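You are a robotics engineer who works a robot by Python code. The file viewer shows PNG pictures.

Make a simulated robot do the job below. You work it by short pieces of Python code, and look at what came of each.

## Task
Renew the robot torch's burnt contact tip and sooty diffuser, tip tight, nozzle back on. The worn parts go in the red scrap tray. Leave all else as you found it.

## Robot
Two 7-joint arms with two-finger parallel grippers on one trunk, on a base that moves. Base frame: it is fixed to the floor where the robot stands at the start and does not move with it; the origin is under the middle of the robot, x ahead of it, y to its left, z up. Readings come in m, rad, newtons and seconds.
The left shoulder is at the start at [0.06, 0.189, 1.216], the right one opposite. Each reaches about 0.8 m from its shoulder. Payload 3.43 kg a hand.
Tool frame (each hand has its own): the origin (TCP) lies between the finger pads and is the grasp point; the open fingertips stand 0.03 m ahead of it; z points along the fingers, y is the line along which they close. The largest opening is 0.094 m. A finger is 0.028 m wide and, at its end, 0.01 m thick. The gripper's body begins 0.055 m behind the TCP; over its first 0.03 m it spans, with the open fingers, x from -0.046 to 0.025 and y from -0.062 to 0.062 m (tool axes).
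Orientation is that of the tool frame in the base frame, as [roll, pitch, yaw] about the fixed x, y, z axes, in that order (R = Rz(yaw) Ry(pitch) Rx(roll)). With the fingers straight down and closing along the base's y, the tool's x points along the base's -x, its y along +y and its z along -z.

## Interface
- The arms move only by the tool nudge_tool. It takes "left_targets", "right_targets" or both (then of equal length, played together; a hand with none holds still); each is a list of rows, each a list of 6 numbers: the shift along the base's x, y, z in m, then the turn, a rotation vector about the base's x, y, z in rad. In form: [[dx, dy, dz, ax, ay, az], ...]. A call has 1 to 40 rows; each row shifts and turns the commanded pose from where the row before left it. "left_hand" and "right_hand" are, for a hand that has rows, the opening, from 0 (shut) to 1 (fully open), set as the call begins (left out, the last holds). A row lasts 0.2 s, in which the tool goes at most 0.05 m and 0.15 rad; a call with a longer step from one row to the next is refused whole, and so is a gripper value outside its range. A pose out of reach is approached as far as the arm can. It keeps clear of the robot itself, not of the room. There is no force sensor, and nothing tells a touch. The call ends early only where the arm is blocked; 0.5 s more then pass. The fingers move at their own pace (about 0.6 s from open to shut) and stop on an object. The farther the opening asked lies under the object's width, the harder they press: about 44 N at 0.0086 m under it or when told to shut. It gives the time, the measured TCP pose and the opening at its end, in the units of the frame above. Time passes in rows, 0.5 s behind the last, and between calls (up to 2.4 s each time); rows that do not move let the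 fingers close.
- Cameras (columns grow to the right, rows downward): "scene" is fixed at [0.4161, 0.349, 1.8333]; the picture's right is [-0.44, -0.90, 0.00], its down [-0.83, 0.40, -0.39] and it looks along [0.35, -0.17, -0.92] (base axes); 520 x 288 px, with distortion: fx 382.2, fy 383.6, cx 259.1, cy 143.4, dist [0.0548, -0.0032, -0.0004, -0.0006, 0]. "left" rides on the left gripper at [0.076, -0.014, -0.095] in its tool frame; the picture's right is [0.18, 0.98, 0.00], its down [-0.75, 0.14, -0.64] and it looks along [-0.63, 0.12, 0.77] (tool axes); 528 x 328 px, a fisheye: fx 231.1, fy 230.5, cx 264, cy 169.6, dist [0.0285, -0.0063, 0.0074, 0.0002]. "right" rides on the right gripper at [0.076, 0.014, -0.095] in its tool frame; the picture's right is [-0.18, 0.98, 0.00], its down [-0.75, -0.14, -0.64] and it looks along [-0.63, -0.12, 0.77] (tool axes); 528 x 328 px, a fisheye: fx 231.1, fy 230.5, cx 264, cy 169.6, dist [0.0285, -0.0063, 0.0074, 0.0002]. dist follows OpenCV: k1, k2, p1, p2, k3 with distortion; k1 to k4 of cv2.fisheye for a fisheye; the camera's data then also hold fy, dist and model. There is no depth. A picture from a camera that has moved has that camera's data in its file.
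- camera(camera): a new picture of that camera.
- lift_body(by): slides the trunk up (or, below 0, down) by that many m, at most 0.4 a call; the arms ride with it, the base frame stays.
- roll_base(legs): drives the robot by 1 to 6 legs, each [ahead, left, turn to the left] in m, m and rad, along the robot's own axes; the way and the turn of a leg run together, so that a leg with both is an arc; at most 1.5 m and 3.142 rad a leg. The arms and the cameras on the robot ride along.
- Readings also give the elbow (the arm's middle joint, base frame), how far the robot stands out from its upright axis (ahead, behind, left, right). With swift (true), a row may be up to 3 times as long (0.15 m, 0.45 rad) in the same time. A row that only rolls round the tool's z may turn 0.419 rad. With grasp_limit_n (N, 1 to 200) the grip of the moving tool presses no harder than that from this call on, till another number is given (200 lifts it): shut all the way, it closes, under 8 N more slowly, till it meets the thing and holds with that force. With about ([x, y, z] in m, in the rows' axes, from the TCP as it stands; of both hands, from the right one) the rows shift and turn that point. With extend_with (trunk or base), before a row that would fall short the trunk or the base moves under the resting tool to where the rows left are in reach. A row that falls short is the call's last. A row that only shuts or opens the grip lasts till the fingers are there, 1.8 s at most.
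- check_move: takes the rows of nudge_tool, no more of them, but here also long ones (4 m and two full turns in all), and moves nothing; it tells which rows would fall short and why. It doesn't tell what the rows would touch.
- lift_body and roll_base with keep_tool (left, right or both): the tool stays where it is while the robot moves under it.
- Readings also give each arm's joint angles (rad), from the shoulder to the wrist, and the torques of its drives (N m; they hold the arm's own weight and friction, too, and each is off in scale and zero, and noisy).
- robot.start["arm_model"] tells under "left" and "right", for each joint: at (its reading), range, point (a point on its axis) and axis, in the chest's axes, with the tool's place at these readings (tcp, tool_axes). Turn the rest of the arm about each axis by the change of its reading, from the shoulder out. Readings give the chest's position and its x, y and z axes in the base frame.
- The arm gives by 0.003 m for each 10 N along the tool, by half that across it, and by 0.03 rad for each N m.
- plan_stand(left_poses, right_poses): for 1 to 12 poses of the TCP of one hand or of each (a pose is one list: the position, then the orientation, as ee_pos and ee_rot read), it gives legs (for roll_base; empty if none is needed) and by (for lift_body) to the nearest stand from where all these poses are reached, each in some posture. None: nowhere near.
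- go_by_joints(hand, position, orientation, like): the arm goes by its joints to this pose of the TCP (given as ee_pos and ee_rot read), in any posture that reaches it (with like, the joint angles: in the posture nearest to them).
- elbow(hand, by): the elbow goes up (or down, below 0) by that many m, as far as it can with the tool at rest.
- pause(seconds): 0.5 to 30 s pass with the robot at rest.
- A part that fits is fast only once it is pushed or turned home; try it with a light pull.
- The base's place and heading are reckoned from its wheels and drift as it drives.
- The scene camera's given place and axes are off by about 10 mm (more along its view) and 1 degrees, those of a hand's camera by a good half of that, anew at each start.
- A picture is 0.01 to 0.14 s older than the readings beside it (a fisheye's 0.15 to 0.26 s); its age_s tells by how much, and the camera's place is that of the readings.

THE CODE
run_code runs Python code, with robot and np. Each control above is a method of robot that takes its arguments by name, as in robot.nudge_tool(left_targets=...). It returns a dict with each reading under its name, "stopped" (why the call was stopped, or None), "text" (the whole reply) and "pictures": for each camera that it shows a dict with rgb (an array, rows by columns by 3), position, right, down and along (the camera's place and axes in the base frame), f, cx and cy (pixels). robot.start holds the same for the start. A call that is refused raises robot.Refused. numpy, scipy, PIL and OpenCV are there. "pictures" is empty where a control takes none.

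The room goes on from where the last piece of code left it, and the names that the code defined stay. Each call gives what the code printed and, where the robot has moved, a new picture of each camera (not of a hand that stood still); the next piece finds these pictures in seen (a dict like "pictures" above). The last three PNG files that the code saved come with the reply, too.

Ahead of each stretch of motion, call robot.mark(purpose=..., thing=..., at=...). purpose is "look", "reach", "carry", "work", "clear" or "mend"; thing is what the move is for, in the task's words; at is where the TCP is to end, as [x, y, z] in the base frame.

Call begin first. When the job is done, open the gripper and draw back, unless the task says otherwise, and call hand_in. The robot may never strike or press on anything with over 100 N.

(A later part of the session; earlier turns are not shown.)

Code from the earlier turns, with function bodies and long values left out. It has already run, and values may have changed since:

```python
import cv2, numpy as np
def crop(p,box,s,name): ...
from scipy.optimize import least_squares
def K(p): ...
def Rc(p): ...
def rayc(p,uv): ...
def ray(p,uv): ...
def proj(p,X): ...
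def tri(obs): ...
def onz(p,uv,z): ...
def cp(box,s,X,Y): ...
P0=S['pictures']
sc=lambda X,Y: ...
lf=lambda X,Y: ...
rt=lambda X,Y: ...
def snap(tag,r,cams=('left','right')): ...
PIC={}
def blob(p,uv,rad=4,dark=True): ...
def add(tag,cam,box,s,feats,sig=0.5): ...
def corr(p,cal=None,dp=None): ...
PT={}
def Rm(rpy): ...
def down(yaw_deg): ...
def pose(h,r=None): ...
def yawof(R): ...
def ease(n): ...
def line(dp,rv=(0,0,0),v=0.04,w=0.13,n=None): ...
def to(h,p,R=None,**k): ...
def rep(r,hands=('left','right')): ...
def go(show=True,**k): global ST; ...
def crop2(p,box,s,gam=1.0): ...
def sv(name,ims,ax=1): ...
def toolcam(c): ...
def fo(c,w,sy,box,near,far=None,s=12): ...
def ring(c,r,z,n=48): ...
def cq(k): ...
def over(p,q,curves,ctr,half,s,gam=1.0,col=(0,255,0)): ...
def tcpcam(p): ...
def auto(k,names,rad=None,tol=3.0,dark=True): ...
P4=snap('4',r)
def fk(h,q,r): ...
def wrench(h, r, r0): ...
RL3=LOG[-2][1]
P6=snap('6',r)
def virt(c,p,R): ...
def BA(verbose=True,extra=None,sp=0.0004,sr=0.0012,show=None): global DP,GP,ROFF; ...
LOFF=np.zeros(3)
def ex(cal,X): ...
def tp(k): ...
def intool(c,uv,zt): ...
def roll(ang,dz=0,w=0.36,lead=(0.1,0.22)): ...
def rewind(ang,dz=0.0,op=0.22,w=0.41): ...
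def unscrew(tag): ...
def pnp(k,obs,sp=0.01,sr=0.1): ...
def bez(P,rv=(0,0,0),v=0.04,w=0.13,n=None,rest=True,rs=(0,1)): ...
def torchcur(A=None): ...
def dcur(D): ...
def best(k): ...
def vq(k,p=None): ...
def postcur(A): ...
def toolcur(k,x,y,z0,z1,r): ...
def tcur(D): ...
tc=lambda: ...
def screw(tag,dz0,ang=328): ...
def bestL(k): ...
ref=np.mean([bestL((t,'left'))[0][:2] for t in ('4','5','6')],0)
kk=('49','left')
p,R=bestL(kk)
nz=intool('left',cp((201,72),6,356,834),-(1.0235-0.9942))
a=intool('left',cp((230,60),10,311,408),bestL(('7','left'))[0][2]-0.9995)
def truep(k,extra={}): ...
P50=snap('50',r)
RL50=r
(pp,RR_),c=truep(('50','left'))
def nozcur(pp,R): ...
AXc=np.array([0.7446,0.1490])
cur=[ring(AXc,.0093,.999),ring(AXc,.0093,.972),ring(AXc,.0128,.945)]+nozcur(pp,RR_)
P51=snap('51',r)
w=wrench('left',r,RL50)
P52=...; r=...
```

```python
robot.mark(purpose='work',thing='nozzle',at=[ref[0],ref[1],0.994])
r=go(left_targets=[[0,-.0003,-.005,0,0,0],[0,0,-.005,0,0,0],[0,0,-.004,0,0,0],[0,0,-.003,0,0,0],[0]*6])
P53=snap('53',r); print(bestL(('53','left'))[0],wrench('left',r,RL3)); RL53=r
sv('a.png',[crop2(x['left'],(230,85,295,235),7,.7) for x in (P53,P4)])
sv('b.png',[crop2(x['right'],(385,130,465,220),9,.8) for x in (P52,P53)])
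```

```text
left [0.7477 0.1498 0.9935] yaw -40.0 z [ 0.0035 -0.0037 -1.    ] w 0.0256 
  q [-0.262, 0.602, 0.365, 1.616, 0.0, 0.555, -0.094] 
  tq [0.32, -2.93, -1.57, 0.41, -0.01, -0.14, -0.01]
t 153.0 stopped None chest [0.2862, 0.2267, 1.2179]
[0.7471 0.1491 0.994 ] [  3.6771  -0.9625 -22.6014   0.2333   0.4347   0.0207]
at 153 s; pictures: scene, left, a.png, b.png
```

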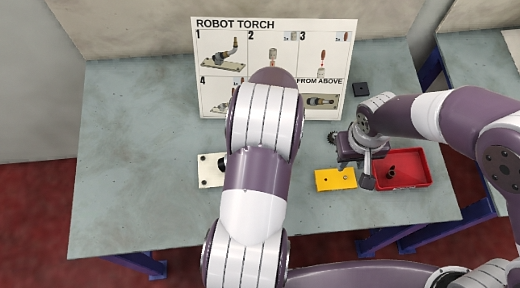

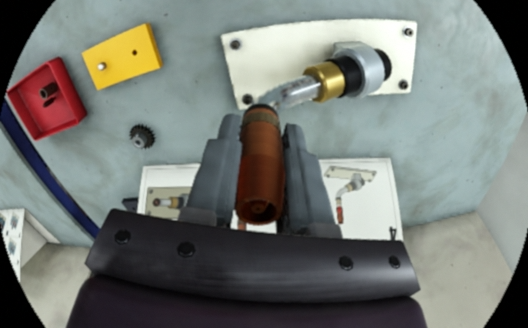

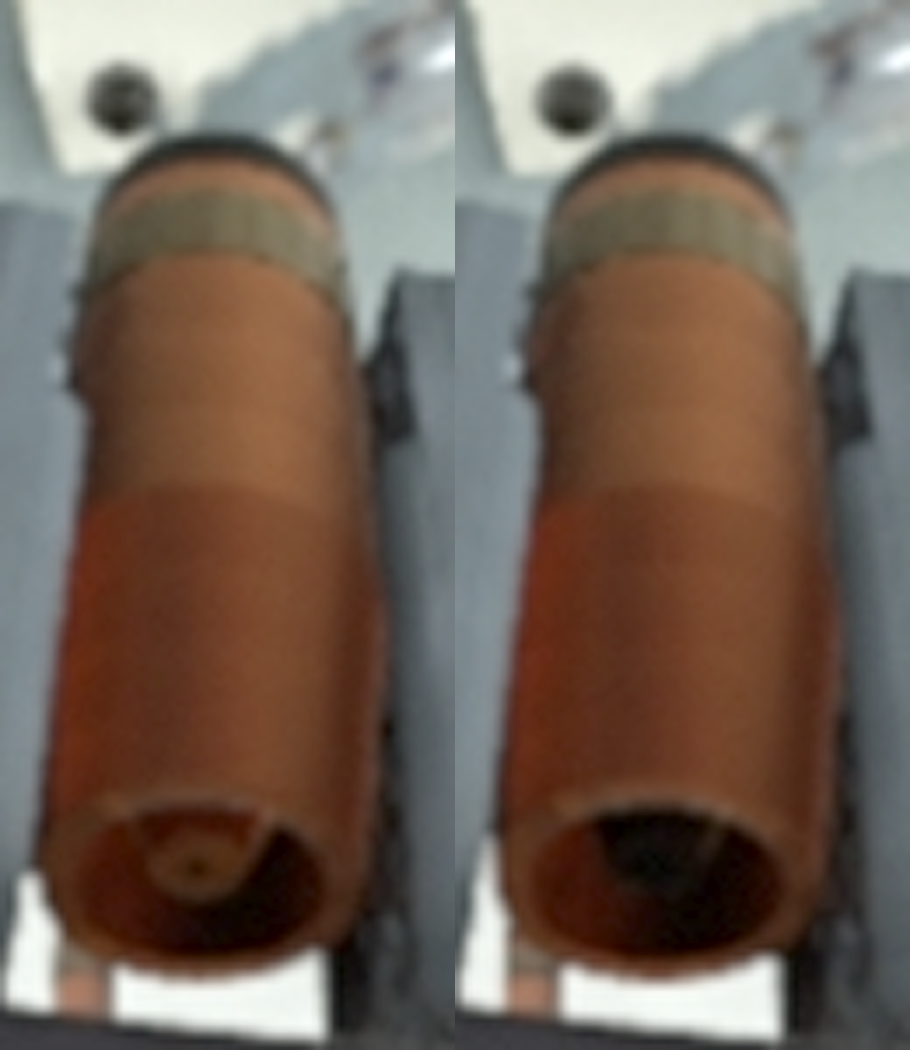

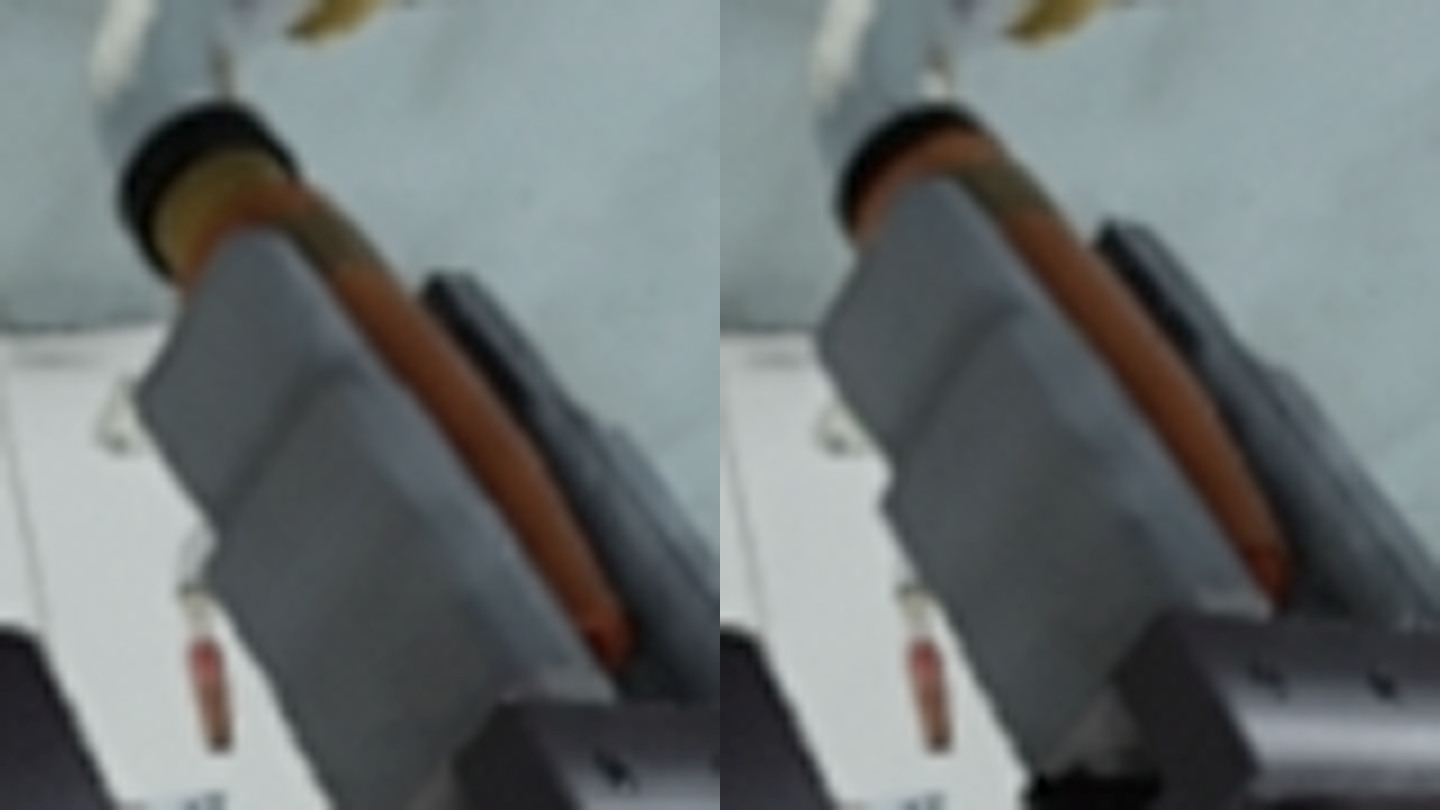

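```python
r=go(left_targets=[[-.0005,0,.005,0,0,0],[0,0,.005,0,0,0],[0,0,.003,0,0,0]])
P54=snap('54',r); print(bestL(('54','left'))[0],wrench('left',r,RL3))
sv('b.png',[crop2(x['right'],(385,130,465,220),9,.8) for x in (P53,P54)])
```

```text
left [0.7476 0.1499 0.9936] yaw -40.0 z [ 0.0042 -0.0043 -1.    ] w 0.0256 
  q [-0.262, 0.583, 0.372, 1.635, 0.002, 0.543, -0.094] 
  tq [0.88, -15.64, -8.93, -2.07, -0.15, 1.27, -0.07]
t 153.9 stopped None chest [0.291, 0.2259, 1.2169]
[0.7468 0.1499 0.9937] [-3.3939  5.7121 10.8553 -0.1719  0.0775 -0.0405]
at 154 s; pictures: scene, b.png
```

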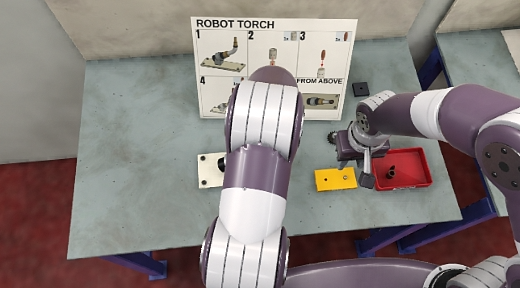

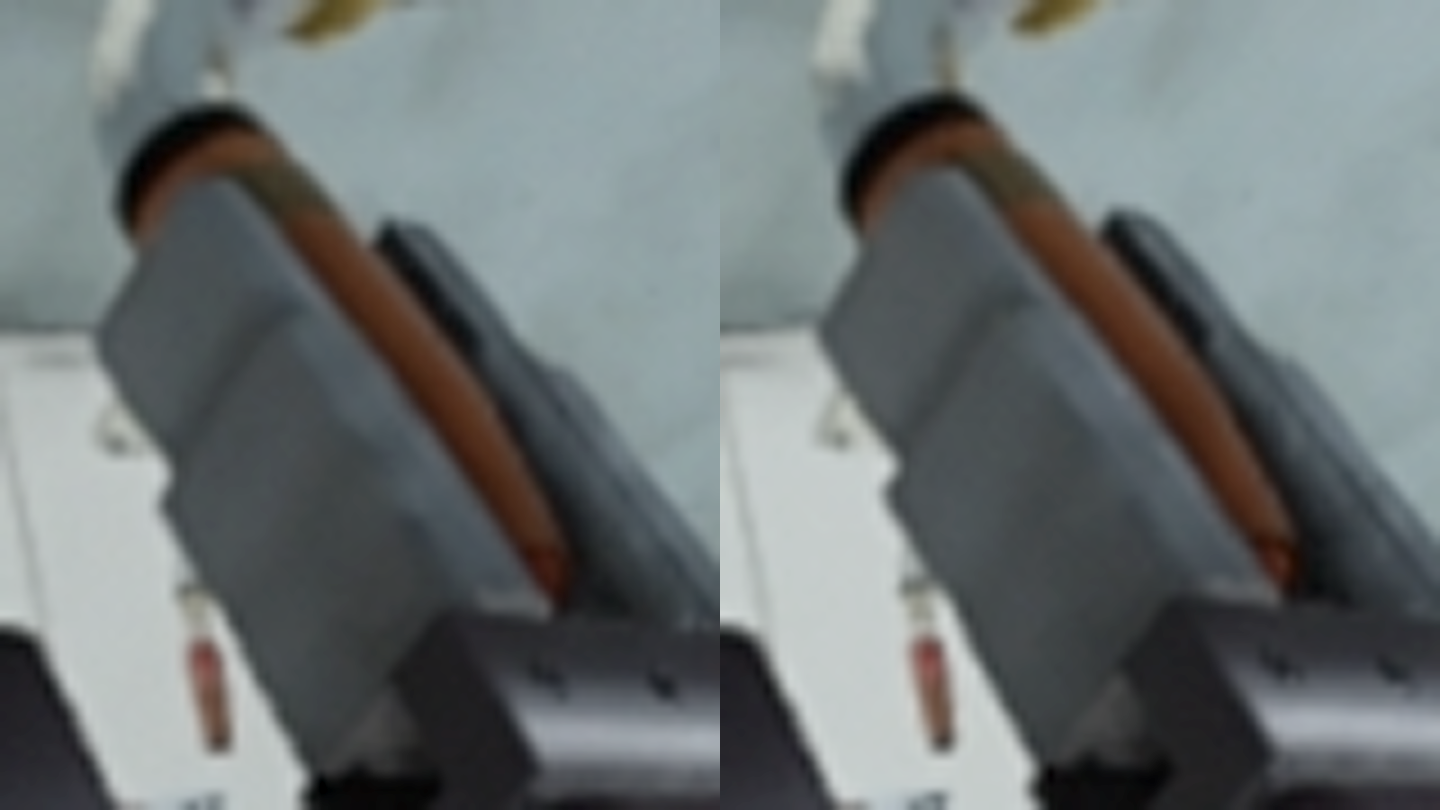

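```python
p=np.array([0.7467,0.1497,0.994]); p1=p+[0,0,.04]; tg=np.array([0.735,0.31,1.15])
L=[[0,0,-.004,0,0,0],[0]*6,[0,0,.015,0,0,0],[0,0,.025,0,0,0]]+bez([p1,p1+[0,0,.07],p1+[0,.04,.11],tg],[0,0,np.radians(20)],v=.045,rs=(0.3,1),rest=False)
n=len(L)
Rr=[[0]*6]*2+to('right',[0.56,0.0,1.14],None,n=n-2)
print(robot.check_move(left_targets=L,right_targets=Rr)['text'])
robot.mark(purpose='clear',thing='nozzle',at=list(tg))
r=go(left_targets=L,right_targets=Rr,left_hand=1.0,right_hand=1.0)
P55=snap('55',r,('left','right','scene'))
sv('a.png',[crop2(P0['scene'],(185,75,445,205),5),crop2(P55['scene'],(185,75,445,205),5)],0)
Nn=PT['noz']; cur=[ring(Nn,.0078,Nn[2]),ring(Nn,.0103,Nn[2]),ring(Nn,.013,Nn[2]-.078)]
sv('b.png',[over(P55['left'],corr(P55['left'],None,np.r_[LOFF,0,0,0]),cur,Nn-[0,0,.035],(36,36),10),over(PIC[('1','left')],cq(('1','left')),cur,Nn-[0,0,.035],(36,36),10)])
```

```text
every row is in reach
left [0.7326 0.3114 1.1511] yaw -19.9 z [ 0.0044  0.0033 -1.    ] w 0.0937 
  q [0.119, 0.093, 0.312, 1.906, -0.005, 0.826, -0.12] 
  tq [-0.21, -7.32, -6.73, -3.75, 0.09, 0.07, -0.02]
right [0.5571 0.0015 1.1429] yaw -20.2 z [-0.0085 -0.0028 -1.    ] w 0.0934 
  q [-0.248, -0.126, 0.471, 2.026, -0.005, 0.775, 0.26] 
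  tq [0.14, -6.15, -7.51, -4.9, -0.07, 0.11, 0.0]
t 158.2 stopped None chest [0.2879, 0.226, 1.2231]
box (np.int64(105), np.int64(74)) s 10
box (np.int64(97), np.int64(53)) s 10
at 158 s; pictures: scene, right, left, a.png, b.png
```

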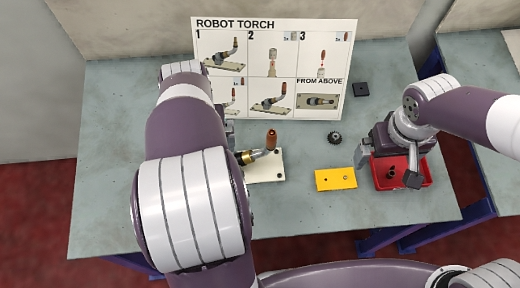

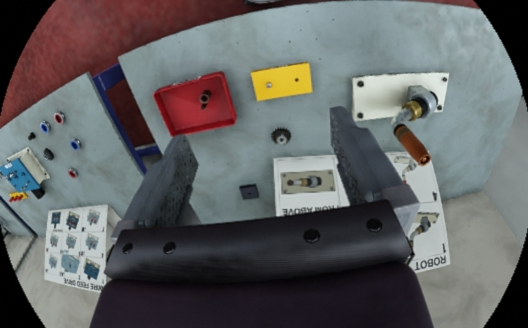

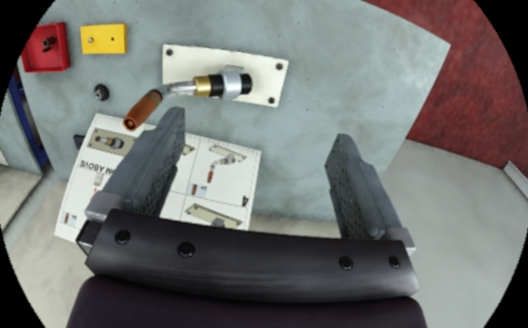

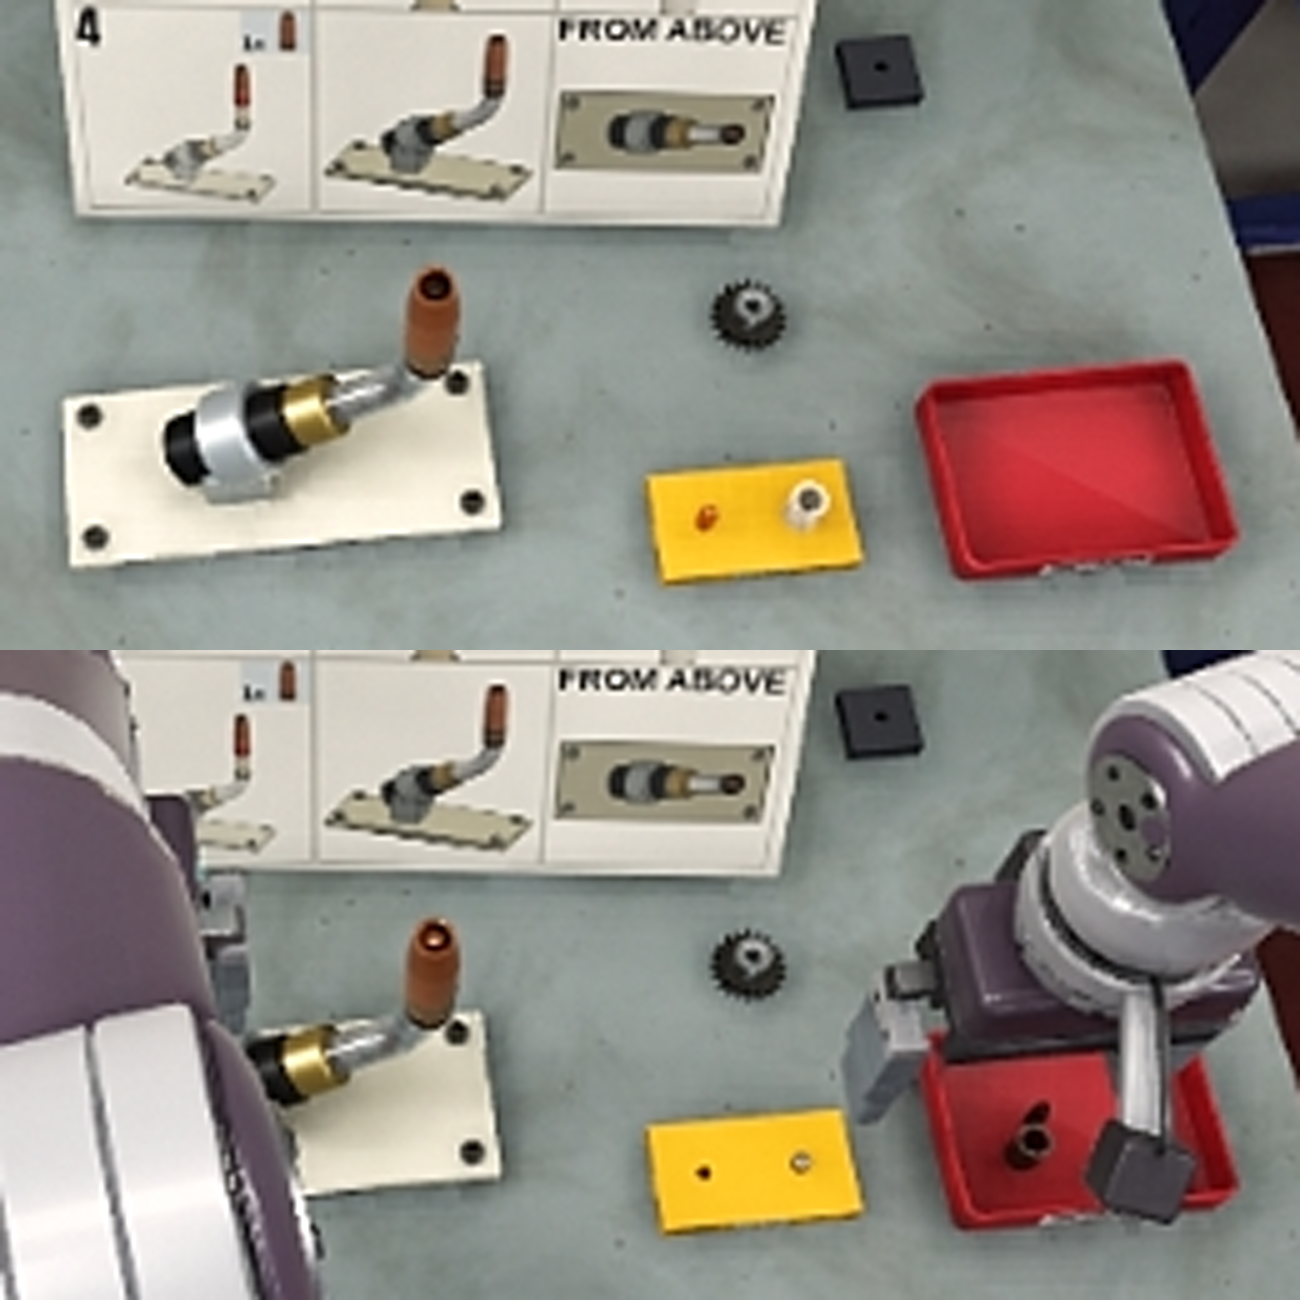

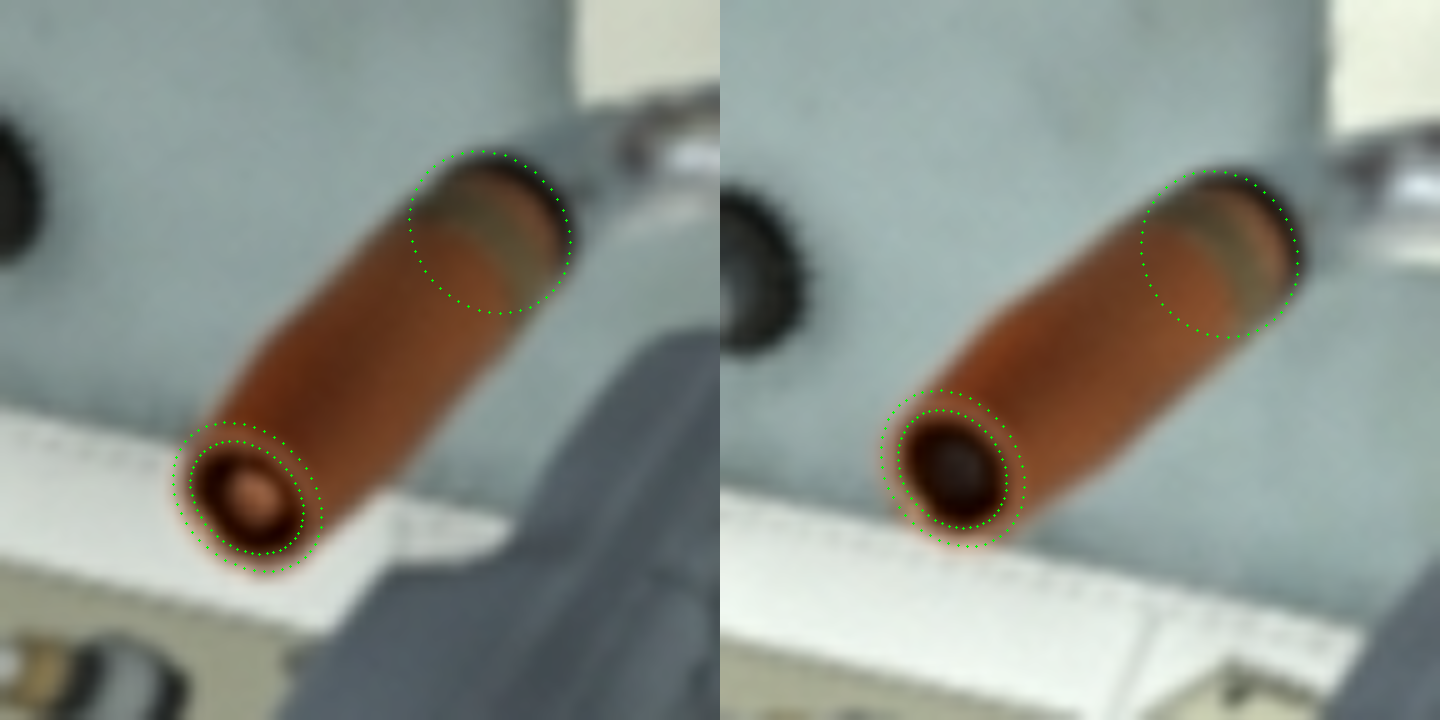

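Request:
hand_in()

```text
Handed in.
```

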